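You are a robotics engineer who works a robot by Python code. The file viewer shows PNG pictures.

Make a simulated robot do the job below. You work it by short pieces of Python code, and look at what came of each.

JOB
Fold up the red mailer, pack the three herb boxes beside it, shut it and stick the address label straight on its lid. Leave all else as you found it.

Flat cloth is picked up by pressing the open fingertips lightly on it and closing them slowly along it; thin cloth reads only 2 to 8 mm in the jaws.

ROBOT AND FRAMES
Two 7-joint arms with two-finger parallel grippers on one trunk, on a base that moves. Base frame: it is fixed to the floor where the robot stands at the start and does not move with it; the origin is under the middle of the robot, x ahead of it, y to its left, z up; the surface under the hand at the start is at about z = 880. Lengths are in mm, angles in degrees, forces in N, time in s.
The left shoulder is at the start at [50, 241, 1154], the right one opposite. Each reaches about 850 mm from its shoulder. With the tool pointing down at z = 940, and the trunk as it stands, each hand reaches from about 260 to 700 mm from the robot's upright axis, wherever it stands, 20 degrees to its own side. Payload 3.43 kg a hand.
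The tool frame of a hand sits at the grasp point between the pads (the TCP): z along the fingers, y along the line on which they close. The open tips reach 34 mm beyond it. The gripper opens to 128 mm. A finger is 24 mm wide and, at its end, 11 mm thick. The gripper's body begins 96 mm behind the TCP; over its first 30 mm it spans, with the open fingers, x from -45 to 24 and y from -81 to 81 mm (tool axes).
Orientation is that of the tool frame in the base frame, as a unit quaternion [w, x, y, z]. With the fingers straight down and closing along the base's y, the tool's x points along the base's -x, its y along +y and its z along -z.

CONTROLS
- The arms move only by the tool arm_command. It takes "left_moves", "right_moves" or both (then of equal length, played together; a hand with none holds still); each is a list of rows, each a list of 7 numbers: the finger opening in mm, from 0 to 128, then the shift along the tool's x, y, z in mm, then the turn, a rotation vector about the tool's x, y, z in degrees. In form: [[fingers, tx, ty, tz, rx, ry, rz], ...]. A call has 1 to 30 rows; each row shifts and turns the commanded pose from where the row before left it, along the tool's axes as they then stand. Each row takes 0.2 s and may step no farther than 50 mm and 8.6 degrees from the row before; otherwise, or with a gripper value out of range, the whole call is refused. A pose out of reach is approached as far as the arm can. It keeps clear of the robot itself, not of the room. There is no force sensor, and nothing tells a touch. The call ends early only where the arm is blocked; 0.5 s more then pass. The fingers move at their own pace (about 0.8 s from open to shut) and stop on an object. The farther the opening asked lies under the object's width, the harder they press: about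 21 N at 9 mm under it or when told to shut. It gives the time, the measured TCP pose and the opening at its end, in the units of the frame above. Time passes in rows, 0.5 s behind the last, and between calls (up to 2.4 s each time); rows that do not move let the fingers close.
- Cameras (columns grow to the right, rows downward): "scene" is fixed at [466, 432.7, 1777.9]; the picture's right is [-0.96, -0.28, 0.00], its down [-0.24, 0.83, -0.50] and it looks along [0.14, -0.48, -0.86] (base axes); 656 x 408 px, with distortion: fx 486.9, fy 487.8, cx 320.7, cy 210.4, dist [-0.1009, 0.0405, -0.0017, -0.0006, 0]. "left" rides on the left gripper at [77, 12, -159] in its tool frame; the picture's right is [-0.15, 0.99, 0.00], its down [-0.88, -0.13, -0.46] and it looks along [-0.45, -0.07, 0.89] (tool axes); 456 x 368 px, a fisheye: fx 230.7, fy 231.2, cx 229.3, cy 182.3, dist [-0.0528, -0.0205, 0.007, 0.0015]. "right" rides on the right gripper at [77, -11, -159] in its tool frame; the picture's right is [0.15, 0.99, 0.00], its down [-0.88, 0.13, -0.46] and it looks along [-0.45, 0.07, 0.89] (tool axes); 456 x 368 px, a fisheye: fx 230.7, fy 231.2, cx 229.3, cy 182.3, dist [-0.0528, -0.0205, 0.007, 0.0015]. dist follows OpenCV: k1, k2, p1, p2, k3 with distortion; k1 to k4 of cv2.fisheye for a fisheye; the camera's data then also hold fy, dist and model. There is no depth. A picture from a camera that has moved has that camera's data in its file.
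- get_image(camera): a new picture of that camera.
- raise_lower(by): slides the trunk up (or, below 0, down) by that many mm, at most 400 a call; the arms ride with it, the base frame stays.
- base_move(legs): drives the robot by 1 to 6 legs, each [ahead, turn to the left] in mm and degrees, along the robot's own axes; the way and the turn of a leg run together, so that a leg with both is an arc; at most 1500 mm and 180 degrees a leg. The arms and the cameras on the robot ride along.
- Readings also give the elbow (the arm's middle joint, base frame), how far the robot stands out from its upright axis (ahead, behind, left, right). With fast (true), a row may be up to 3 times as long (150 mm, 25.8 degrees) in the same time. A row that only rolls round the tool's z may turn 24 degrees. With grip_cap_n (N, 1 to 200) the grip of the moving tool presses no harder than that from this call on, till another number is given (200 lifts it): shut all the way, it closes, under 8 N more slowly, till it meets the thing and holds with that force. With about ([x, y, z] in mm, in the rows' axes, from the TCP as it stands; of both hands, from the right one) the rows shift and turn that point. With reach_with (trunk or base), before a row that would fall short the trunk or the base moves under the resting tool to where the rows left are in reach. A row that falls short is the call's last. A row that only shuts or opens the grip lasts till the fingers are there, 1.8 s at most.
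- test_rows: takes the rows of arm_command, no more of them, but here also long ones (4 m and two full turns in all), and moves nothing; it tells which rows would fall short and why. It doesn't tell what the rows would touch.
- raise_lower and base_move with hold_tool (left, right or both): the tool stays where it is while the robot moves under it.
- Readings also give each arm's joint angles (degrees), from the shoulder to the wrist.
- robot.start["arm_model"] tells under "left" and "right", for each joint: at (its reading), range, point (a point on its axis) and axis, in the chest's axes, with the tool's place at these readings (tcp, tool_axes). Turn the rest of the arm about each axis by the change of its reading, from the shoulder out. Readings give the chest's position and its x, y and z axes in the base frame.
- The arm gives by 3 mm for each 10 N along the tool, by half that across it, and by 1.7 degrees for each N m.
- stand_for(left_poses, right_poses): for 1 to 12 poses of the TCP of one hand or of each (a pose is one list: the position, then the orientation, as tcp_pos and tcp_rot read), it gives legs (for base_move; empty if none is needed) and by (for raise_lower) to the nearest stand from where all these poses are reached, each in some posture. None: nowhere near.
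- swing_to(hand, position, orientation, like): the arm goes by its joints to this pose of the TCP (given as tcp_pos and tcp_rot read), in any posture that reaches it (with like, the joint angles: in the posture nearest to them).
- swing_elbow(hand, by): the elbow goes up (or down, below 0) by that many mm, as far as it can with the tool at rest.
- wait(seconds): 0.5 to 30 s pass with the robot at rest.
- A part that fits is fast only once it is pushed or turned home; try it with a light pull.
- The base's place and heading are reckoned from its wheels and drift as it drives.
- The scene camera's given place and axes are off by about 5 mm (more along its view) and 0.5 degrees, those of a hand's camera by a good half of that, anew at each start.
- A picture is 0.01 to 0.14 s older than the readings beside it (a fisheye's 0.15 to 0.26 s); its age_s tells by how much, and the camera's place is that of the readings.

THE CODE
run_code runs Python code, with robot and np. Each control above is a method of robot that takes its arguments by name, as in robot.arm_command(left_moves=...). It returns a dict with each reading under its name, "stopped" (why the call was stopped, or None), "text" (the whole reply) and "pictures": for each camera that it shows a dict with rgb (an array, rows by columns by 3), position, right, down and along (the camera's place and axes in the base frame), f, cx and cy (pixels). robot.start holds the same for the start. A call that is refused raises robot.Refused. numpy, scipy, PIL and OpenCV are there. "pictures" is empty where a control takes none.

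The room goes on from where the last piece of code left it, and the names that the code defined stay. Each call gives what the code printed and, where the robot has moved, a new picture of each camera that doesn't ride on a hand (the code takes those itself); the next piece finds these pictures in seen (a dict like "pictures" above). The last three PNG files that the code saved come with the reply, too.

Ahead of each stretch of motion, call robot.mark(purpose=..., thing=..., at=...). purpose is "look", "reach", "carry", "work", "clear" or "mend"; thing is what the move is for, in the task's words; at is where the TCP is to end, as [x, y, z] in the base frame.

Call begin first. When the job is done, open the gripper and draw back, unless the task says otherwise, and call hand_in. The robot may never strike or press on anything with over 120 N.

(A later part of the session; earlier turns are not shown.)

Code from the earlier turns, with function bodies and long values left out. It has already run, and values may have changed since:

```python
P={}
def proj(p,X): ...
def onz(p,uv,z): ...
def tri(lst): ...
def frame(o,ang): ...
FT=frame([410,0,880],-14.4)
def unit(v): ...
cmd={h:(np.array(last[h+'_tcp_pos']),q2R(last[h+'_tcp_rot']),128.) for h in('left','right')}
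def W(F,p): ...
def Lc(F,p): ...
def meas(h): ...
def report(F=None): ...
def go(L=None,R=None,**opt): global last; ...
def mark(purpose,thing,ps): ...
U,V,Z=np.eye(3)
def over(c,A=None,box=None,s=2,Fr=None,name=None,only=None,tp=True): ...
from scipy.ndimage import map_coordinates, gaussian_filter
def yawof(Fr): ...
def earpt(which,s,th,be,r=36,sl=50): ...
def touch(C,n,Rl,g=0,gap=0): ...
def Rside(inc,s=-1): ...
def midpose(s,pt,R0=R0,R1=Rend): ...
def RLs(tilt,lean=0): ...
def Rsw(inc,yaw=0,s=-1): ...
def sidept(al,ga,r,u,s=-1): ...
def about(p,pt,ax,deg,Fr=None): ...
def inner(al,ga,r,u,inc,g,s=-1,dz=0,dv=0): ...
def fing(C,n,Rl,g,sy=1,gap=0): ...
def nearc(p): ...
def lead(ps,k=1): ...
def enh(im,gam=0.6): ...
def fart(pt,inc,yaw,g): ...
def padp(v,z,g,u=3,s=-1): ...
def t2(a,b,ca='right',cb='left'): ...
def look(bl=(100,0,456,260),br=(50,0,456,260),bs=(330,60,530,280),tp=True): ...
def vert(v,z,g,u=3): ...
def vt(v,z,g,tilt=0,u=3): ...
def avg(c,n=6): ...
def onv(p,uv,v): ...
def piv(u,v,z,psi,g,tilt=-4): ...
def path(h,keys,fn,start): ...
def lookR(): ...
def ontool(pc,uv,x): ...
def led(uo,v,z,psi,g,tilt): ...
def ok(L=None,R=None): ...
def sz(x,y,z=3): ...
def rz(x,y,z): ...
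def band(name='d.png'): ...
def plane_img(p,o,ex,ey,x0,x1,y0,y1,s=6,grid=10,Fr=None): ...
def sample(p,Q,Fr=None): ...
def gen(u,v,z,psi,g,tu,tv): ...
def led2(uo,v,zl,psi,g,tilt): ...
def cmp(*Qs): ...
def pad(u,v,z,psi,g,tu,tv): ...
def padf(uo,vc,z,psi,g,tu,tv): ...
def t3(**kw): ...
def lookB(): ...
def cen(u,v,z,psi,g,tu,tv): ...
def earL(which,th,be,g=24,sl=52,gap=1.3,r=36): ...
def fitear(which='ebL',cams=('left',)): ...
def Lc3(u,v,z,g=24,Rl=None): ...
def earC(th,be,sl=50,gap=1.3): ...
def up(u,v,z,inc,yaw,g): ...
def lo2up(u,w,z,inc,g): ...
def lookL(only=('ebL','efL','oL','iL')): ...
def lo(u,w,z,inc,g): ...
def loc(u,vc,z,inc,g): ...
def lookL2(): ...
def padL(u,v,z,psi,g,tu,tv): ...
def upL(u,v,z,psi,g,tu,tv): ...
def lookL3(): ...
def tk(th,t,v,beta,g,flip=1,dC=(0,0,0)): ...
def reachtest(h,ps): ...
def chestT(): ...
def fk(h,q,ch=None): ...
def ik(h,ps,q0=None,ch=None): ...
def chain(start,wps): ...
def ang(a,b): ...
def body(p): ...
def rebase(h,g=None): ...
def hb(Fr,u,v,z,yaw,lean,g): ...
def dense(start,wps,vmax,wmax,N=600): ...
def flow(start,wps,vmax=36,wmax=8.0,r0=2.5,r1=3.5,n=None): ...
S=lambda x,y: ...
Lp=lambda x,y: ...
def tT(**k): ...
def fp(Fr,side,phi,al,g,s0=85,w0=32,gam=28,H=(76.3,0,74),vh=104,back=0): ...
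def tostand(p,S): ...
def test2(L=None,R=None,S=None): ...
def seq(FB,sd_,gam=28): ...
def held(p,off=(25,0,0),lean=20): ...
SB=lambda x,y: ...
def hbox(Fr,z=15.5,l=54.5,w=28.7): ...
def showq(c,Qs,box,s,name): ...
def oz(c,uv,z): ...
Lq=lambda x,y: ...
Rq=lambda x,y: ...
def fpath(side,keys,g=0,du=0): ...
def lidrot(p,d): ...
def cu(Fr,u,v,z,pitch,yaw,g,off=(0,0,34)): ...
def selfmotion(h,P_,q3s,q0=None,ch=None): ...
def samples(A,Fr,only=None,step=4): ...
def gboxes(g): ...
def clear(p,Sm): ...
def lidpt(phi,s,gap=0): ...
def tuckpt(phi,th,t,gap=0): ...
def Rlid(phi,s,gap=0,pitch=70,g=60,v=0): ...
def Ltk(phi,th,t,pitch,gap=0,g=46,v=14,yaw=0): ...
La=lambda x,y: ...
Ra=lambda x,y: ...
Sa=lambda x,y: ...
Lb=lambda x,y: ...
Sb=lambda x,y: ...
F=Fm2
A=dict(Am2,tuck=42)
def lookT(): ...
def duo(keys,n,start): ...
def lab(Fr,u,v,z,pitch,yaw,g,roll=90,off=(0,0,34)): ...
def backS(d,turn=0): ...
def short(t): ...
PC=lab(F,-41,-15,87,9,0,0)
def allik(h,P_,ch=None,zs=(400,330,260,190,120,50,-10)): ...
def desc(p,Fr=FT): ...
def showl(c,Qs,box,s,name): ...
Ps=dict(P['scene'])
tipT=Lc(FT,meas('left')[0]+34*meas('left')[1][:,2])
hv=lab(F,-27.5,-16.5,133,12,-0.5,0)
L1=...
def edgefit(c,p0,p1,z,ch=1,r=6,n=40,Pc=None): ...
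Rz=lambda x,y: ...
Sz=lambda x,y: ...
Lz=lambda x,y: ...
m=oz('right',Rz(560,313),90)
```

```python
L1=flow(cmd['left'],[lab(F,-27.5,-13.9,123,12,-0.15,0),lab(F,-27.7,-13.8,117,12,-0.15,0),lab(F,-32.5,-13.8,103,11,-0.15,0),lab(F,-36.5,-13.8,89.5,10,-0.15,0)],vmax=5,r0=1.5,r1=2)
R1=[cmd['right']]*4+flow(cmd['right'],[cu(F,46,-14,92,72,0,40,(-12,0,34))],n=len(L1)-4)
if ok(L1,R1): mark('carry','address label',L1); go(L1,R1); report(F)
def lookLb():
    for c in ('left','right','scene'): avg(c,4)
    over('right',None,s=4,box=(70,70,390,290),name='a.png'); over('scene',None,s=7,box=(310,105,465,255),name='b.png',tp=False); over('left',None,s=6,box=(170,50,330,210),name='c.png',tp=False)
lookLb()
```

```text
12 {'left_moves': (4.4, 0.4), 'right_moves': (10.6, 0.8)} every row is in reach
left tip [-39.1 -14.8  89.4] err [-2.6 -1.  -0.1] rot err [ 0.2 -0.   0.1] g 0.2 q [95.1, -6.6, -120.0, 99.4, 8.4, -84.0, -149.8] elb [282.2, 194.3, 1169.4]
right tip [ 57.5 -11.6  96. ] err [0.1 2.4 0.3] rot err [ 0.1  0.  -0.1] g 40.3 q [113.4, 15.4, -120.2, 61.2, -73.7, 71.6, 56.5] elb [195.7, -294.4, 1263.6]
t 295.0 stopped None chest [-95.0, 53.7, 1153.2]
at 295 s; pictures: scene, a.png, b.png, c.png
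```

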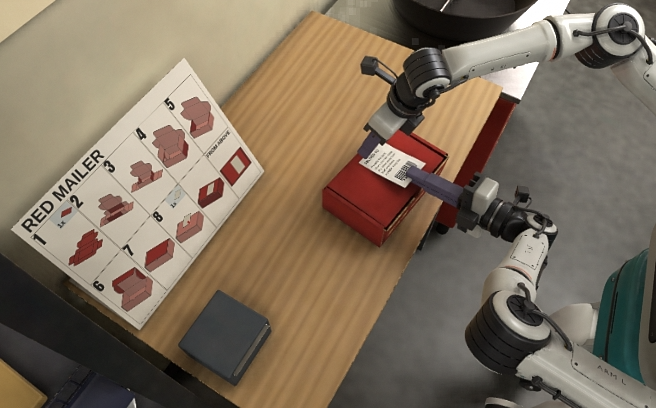

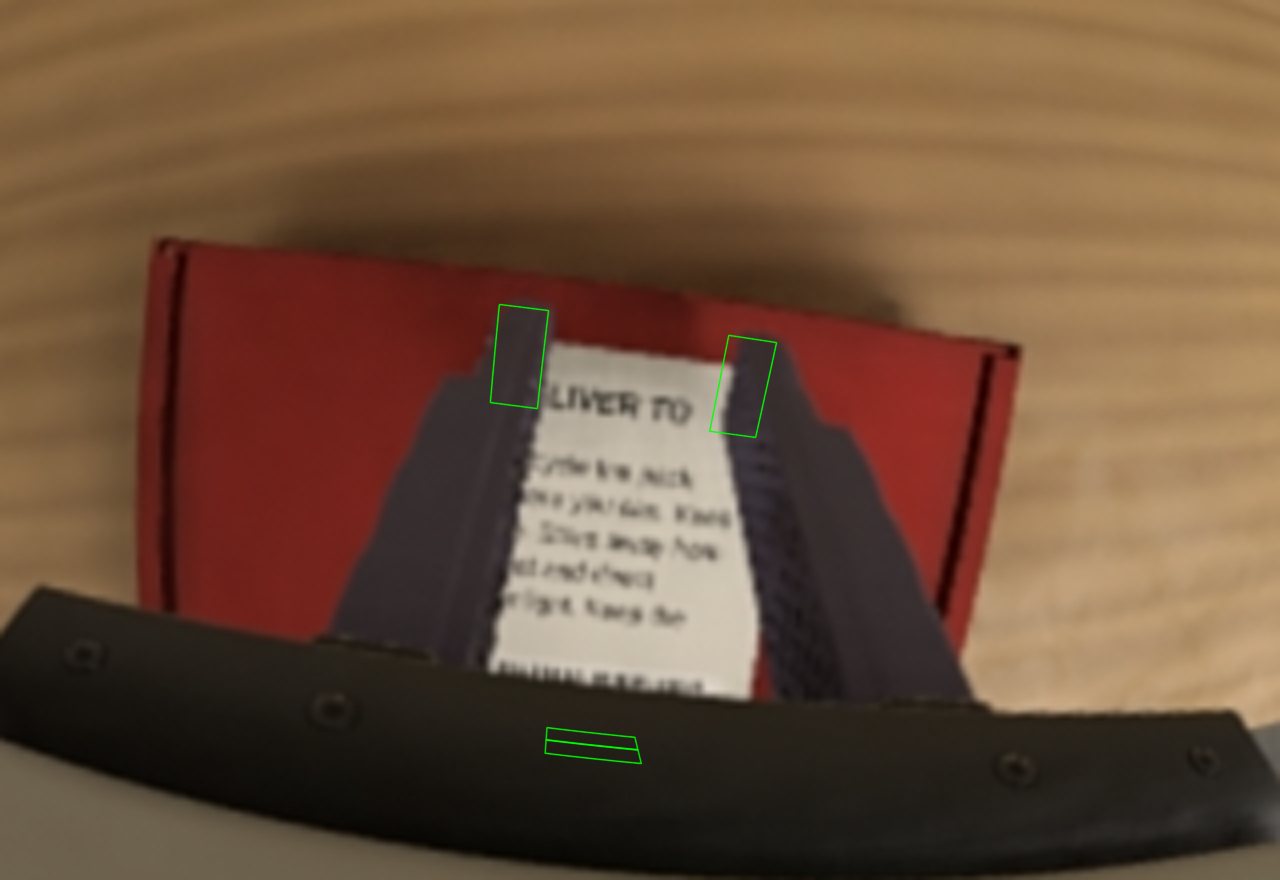

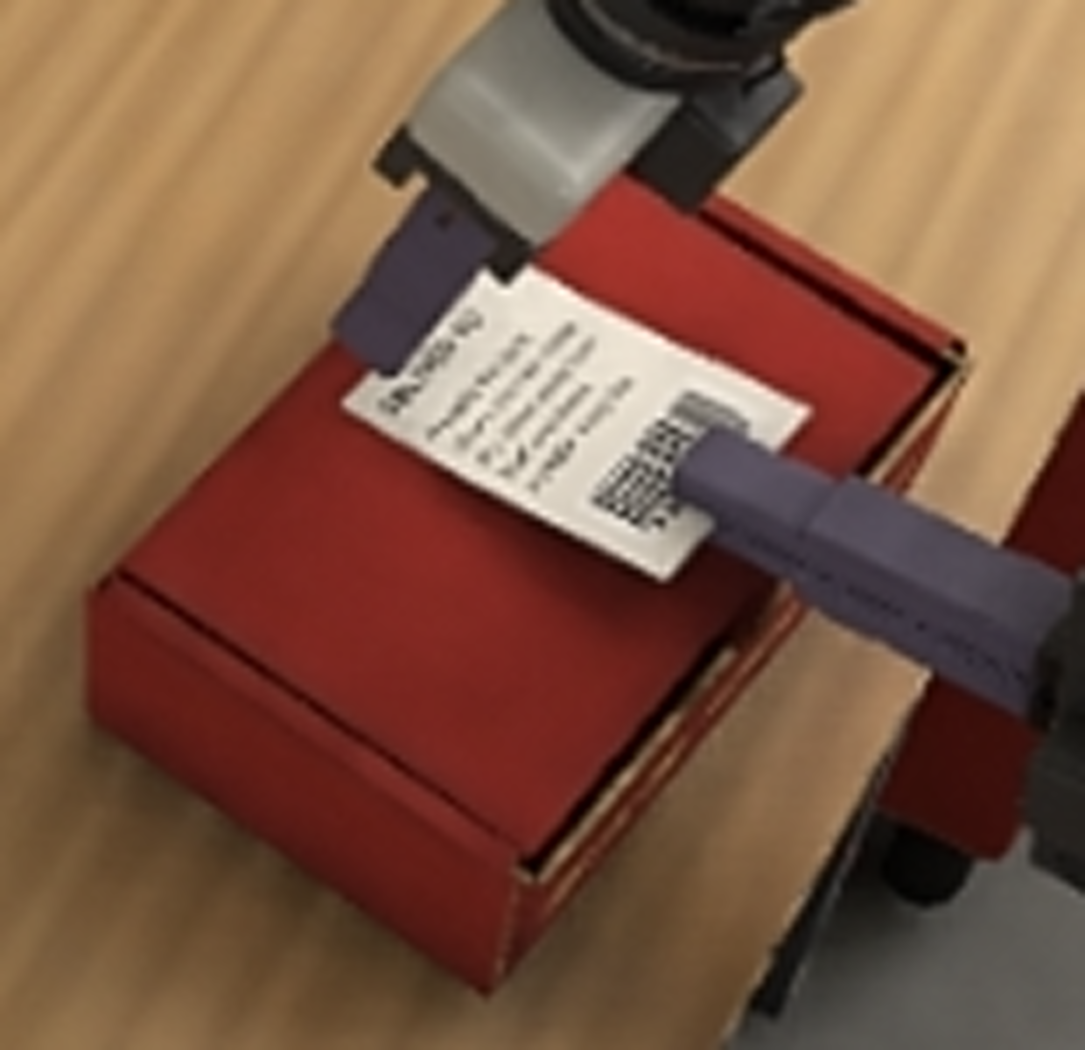

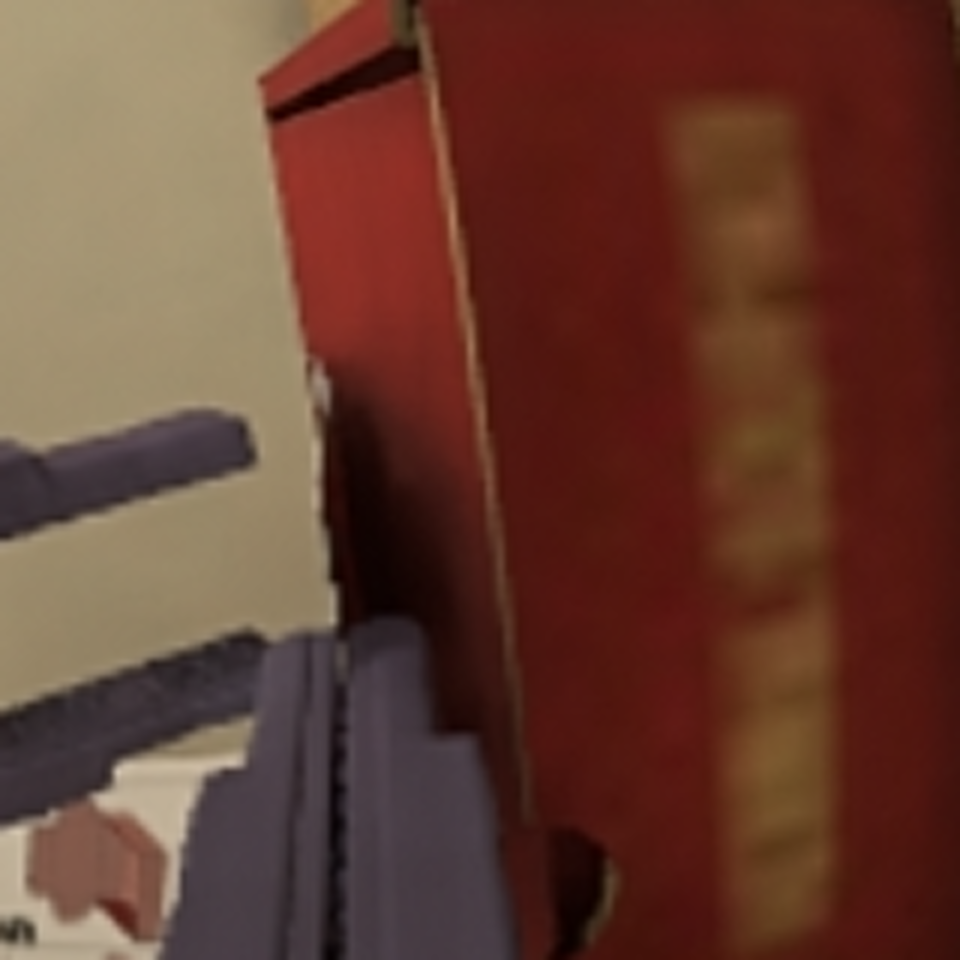

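```python
be=edgefit('right',(77,-95),(77,95),75); fe=edgefit('right',(59,-32),(59,6),75); print(be,fe,edgefit('right',(-10,117),(65,117),76,r=3.5),edgefit('right',(-10,-117),(65,-117),76,r=3.5))
lidz=lambda u:74.6-(76-u)*0.033
def Rpr(u,dz,g=40,v=-15.5,pitch=72): return cu(F,u,v,lidz(u)+dz,pitch,0,g,(-12,0,34))
if abs(be[1]-fe[1])<1.5 and abs(fe[0][0]-59)<4:
    R1=flow(cmd['right'],[Rpr(46,3),Rpr(46,-3.5)],vmax=6,r0=1.5,r1=3); R1+=[R1[-1]]; R1+=flow(R1[-1],[Rpr(26,-3.5)],vmax=6,r0=1.5,r1=1.5)
    if ok(None,R1): mark('work','address label',R1); go(None,R1); report(F)
    lookLb()
```

```text
(array([77.8,  9.8]), 90.19, 33) (array([ 60.6, -13. ]), 90.14, 40) (array([ 18.5, 119.2]), 0.27, 25) (array([  27.5, -116.4]), 0.21, 40)
12 {'right_moves': (5.4, 0.0)} every row is in reach
left tip [-38.9 -15.2  89. ] err [-2.4 -1.4 -0.6] rot err [ 0.2 -0.1  0. ] g 0.2 q [95.1, -6.6, -120.0, 99.5, 8.3, -84.1, -149.7] elb [283.7, 193.8, 1168.3]
right tip [ 40.3 -14.6  77.9] err [2.5 0.8 4.6] rot err [ 0.2 -0.6  0. ] g 40.3 q [114.2, 17.9, -121.4, 69.6, -76.4, 68.6, 62.4] elb [188.8, -306.2, 1267.6]
t 297.8 stopped None chest [-95.0, 54.2, 1152.6]
at 298 s; pictures: scene, a.png, b.png, c.png
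```

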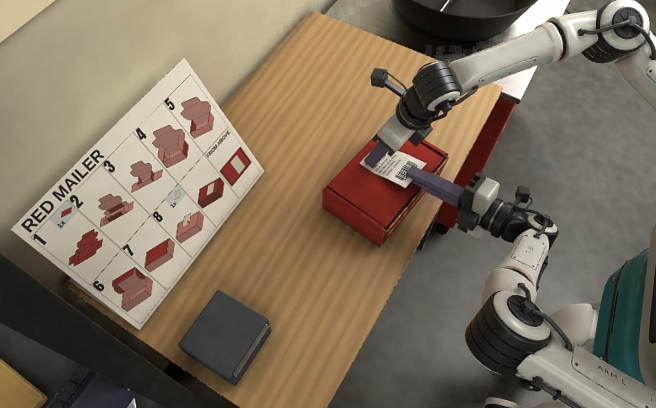

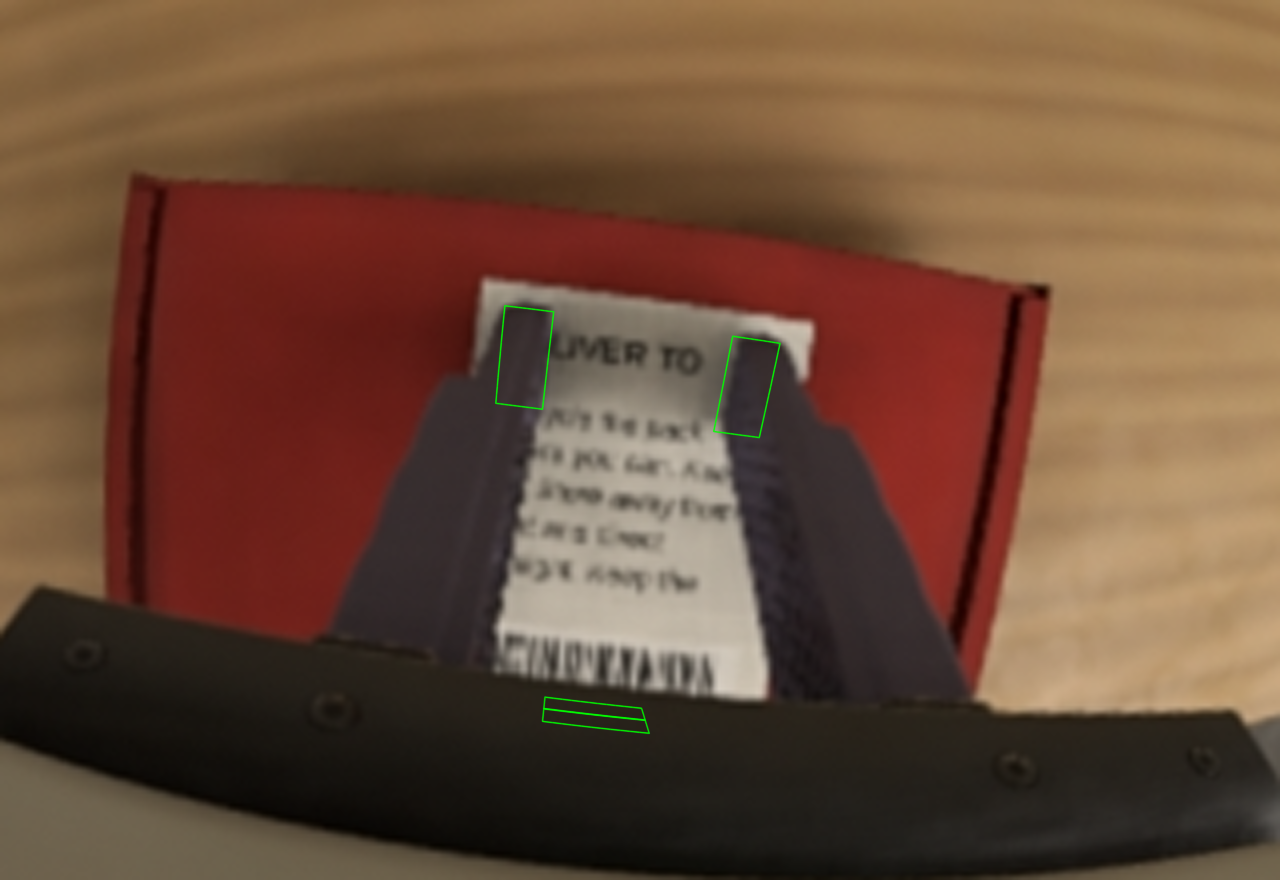

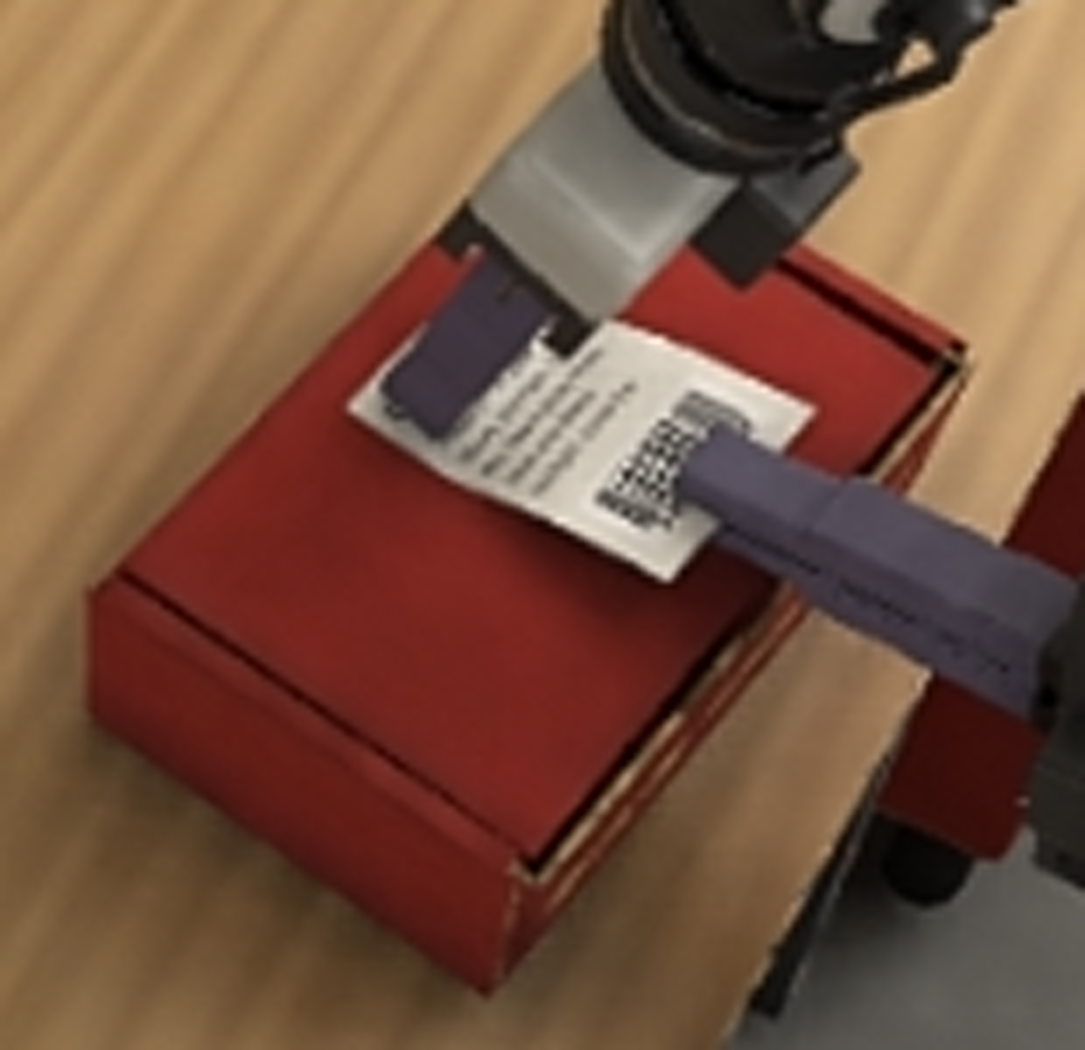

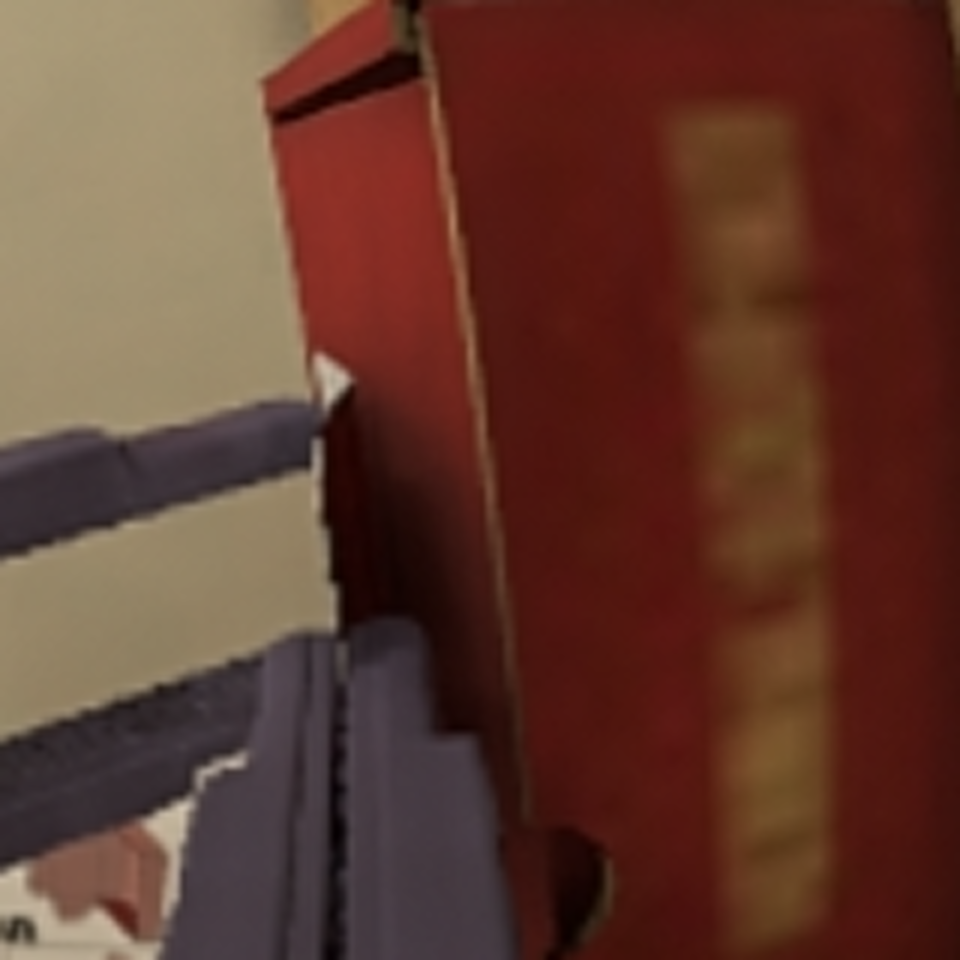

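```python
o=lab(F,-36.5,-13.8,91,10,-0.15,9)
L1=[o,o]+flow(o,[lab(F,-54,-13.8,93,11,0,9),lab(F,-80,-8,101,15,0,12)],vmax=8,r0=2,r1=2)
if ok(L1): mark('clear','address label',L1); go(L1); report(F)
lookLb()
```

```text
10 {'left_moves': (7.3, 1.1)} every row is in reach
left tip [-81.5  -9.3 101.2] err [-1.5 -1.3  0.1] rot err [-0.  -0.2  0.1] g 11.5 q [98.2, -3.5, -115.8, 110.2, 15.0, -88.8, -151.7] elb [286.9, 209.3, 1190.7]
right tip [ 37.5 -14.3  78.1] err [-0.1  1.2  4.9] rot err [-0.  -0.2 -0.1] g 40.2 q [114.2, 17.9, -121.2, 69.5, -76.1, 68.9, 62.3] elb [188.8, -306.2, 1267.6]
t 300.2 stopped None chest [-95.1, 54.3, 1152.5]
at 300 s; pictures: scene, a.png, b.png, c.png
```

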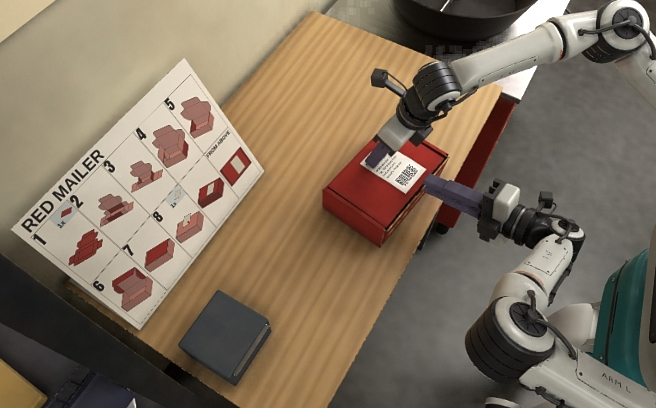

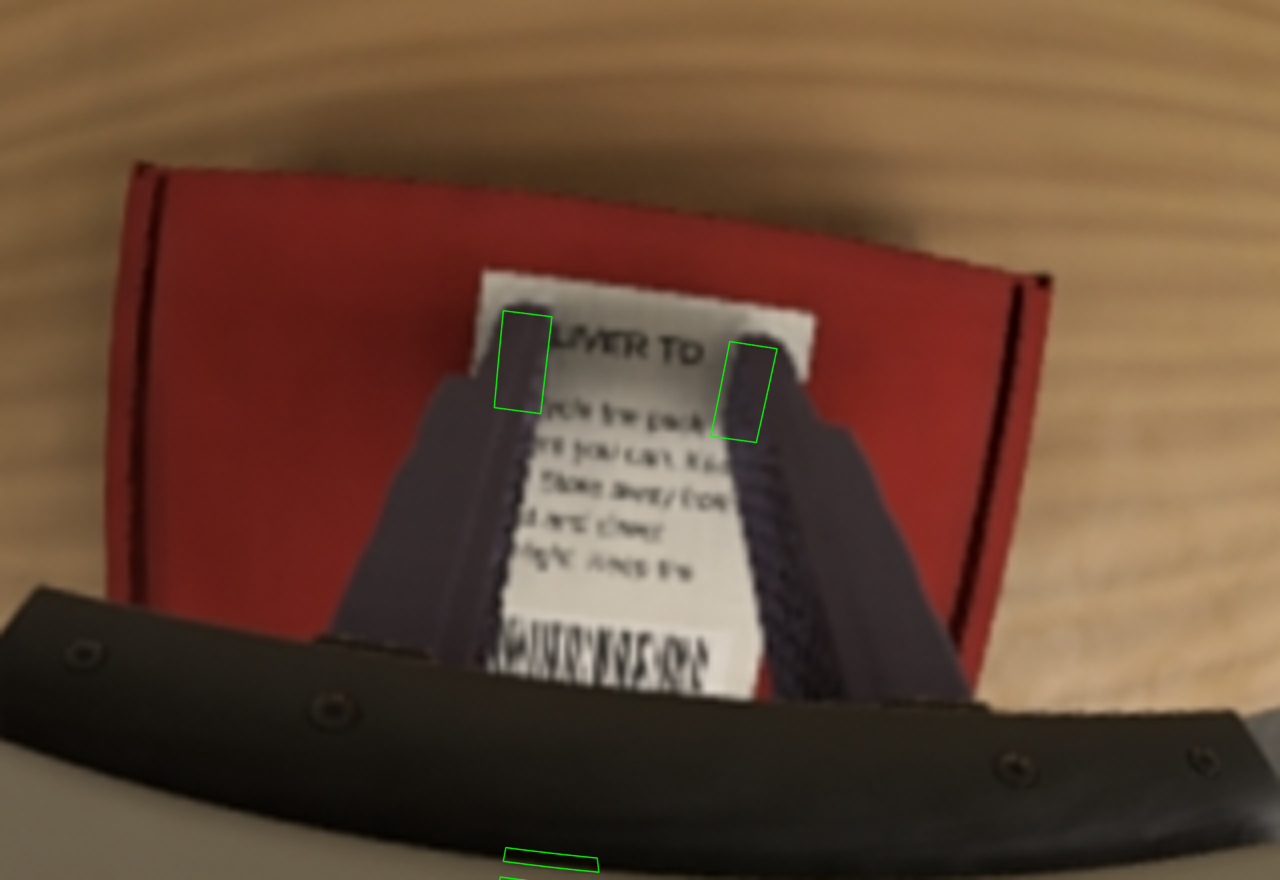

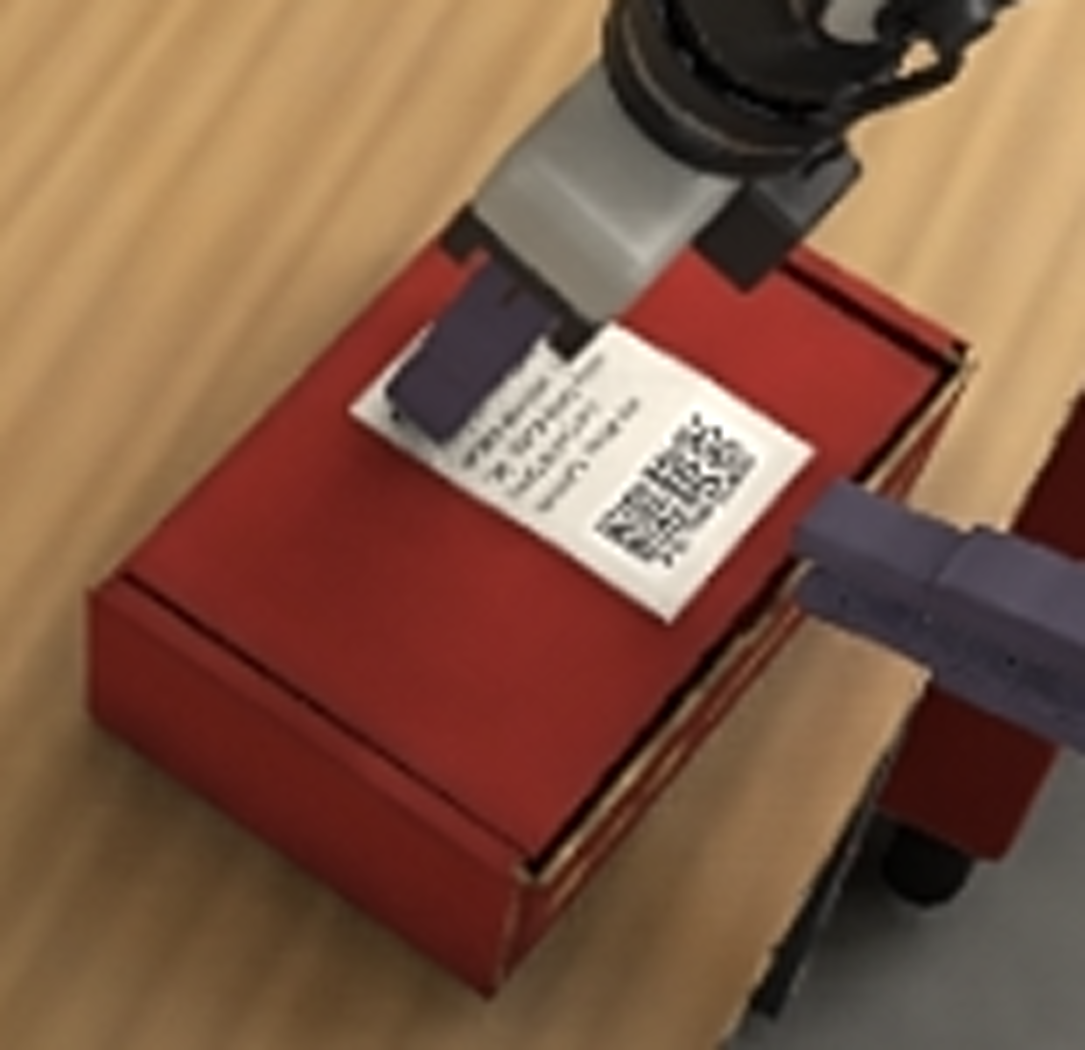

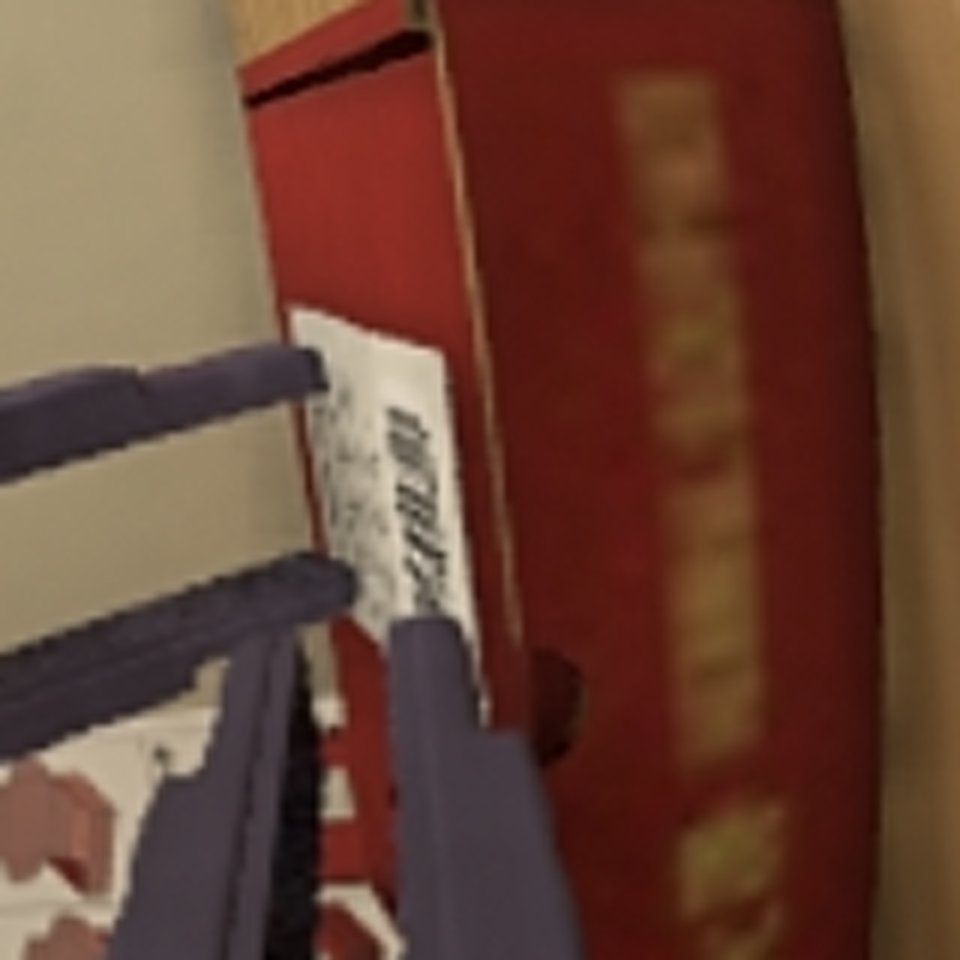

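```python
R1=flow(cmd['right'],[Rpr(-49,-3.3)],vmax=4.6,r0=2,r1=3); R1+=[R1[-1]]*2
L1=flow(cmd['left'],[lab(F,-105,20,115,19,0,24),lab(F,-135,95,150,26,-8,50)],vmax=18)
if ok(L1,R1): mark('work','address label',R1); go(L1,R1); report(F)
lookLb(); over('left',None,s=4,box=(130,0,380,220),name='c.png',tp=False)
```

```text
21 {'left_moves': (16.1, 2.0), 'right_moves': (4.5, 0.0)} every row is in reach
left tip [-137.1   94.9  149.8] err [-2.2 -0.  -0.3] rot err [ 0.  -0.2 -0.1] g 50.2 q [118.9, 25.3, -117.8, 134.5, 28.1, -67.3, -158.9] elb [259.0, 367.0, 1283.8]
right tip [-34.8 -13.7  76.8] err [2.5 1.8 5.8] rot err [-0.1 -0.6 -0.1] g 40.3 q [121.4, 21.8, -123.5, 90.3, -78.6, 66.5, 77.4] elb [165.3, -324.1, 1295.6]
t 304.5 stopped None chest [-94.8, 54.1, 1152.7]
at 305 s; pictures: scene, a.png, b.png, c.png
```

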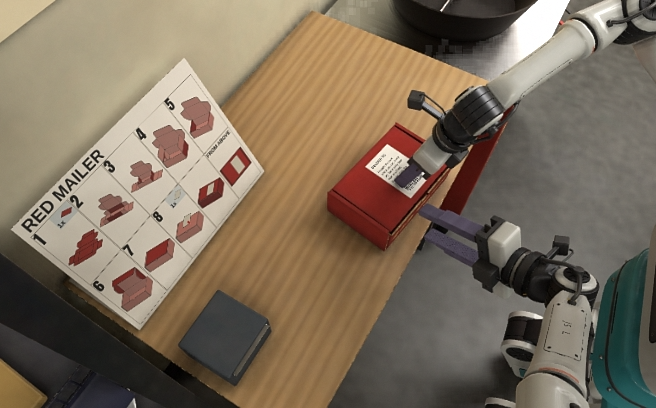

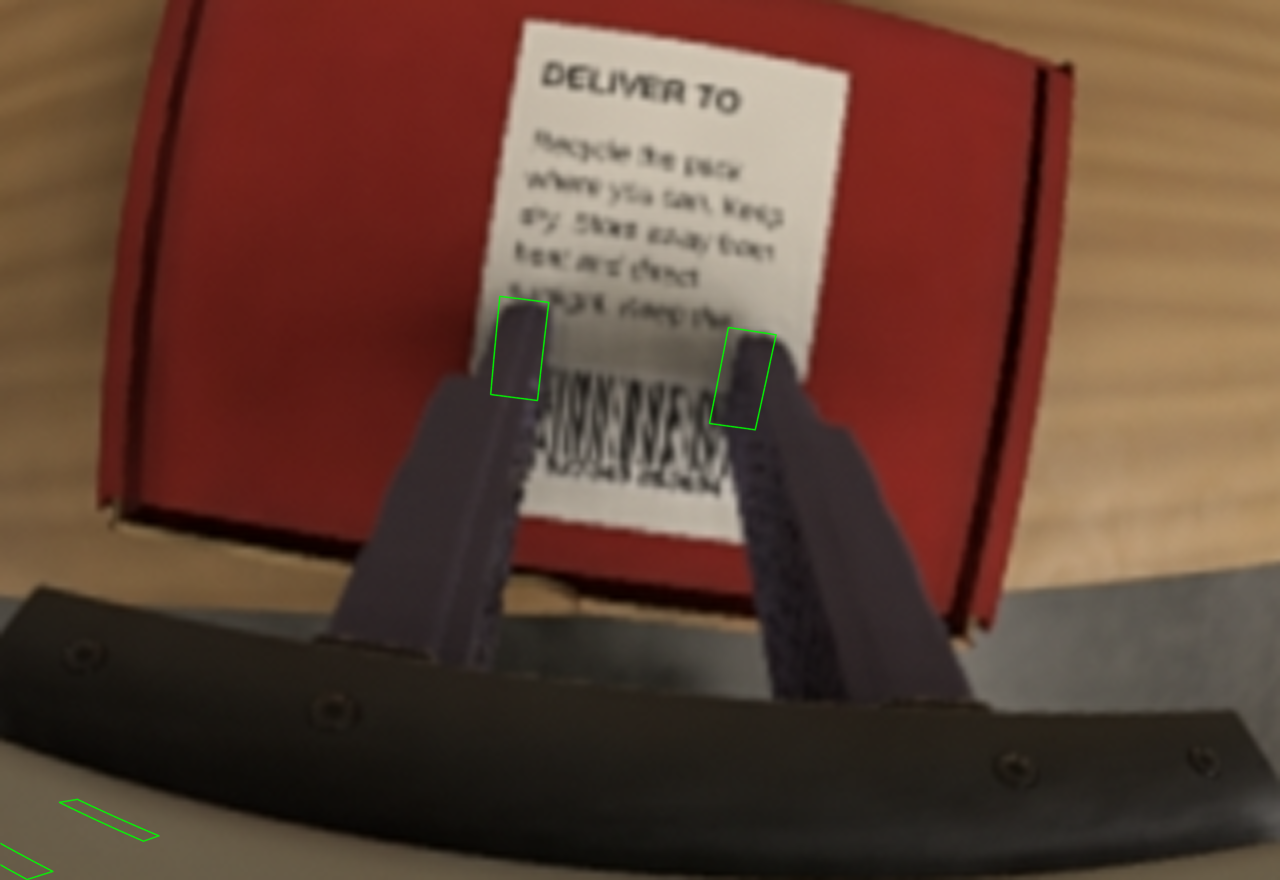

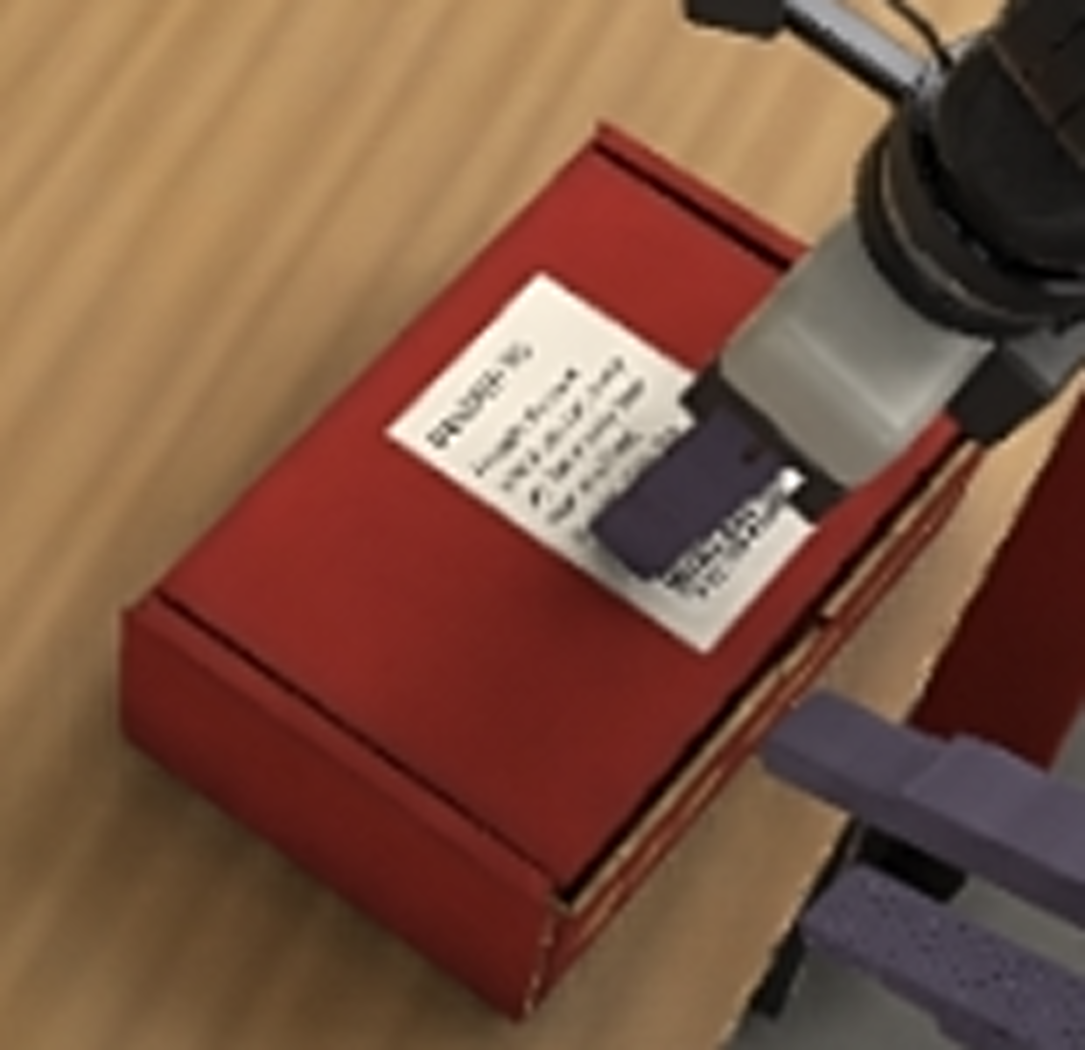

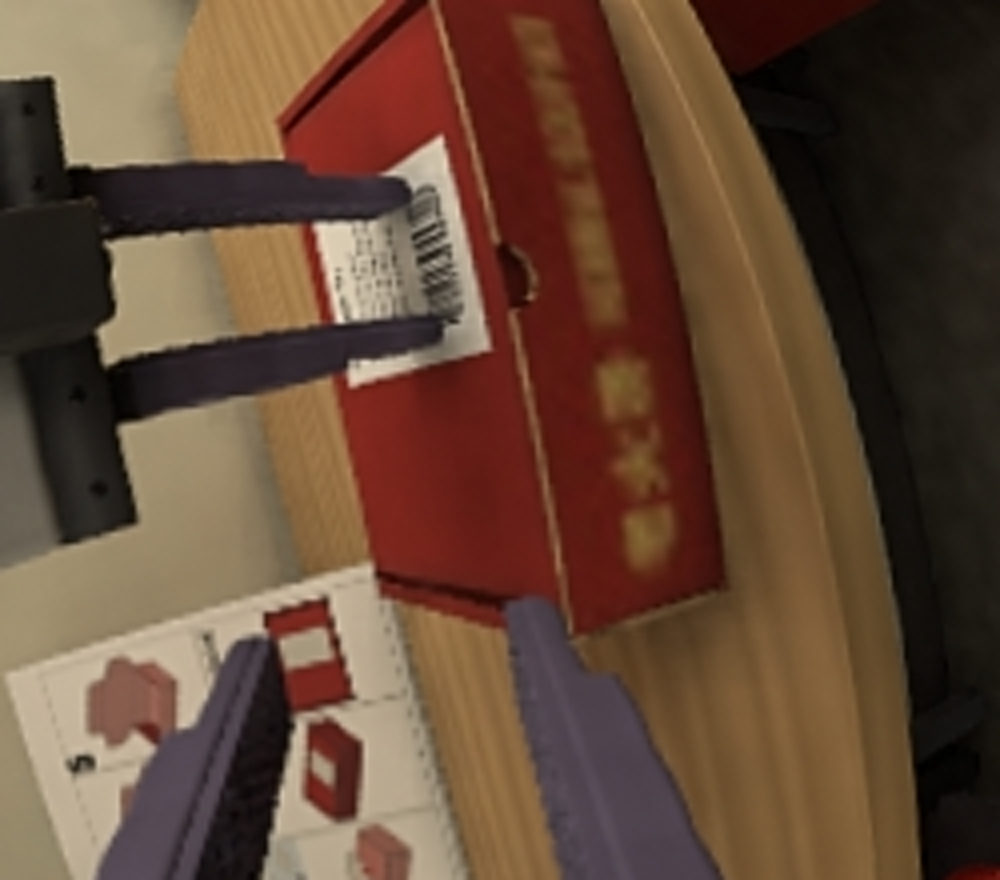

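```python
ne=edgefit('right',(-72,-28),(-72,0),70.5); fe=edgefit('right',(44,-45),(44,15),74.5); le=edgefit('right',(-15,24),(40,24),73.5); re2=edgefit('right',(-15,-53),(40,-53),73.5)
bl=edgefit('right',(-60,118),(45,118),76,r=4.5); br=edgefit('right',(-60,-117),(45,-117),76,r=4.5); print(ne,fe,le,re2,bl,br)
du=(ne[0][0]+fe[0][0])/2-2.5; dv=(le[0][1]+re2[0][1])/2+14; dy=(bl[1]+br[1])/2; print(du,dv,dy)
F=frame(W(F,[du,dv,0]),yawof(F)+dy); print(Lc(FT,F[0]),yawof(F)+14.4)
c=Lc(F,cmd['right'][0]+cmd['right'][1]@np.array([-12,0,34])); print(c)
R1=flow(cmd['right'],[Rpr(c[0]-1,5,g=38),Rpr(-46,8,g=14),Rpr(-51,1,g=10),Rpr(-51,-2.8,g=10)],vmax=7,r0=1.5,r1=2)
R1+=[R1[-1]]; R1+=flow(R1[-1],[Rpr(66,-3,g=10)],vmax=8,r0=2,r1=2)
if ok(None,R1): mark('work','address label',R1); go(None,R1); report(F)
lookLb(); over('left',None,s=4,box=(130,0,380,220),name='c.png',tp=False)
```

```text
(array([-74., -14.]), 89.56, 40) (array([ 42.8, -15. ]), 89.47, 40) (array([12.5, 22.4]), -0.43, 40) (array([ 12.5, -55.7]), -1.0, 40) (array([ -7.5, 119.3]), -0.84, 40) (array([  -7.5, -116.8]), -0.49, 40)
-18.1 -2.650000000000002 -0.665
[  99.4 -132.6    0. ] -9.422203974151747
[-30.7 -13.2  67.2]
26 {'right_moves': (7.7, 0.4)} every row is in reach
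left tip [-120.3   96.2  149.9] err [-2.3  0.  -0.2] rot err [ 0.  -0.2 -0.1] g 50.2 q [118.9, 25.3, -117.7, 134.5, 28.1, -67.3, -158.9] elb [259.0, 367.0, 1283.8]
right tip [ 77.1 -14.7  76.7] err [-0.2  0.7  1.8] rot err [0.1 0.3 0.2] g 10.9 q [111.7, 16.5, -120.5, 62.3, -75.2, 70.0, 57.5] elb [196.3, -299.3, 1257.0]
t 310.0 stopped None chest [-94.8, 54.2, 1152.7]
at 310 s; pictures: scene, a.png, b.png, c.png
```

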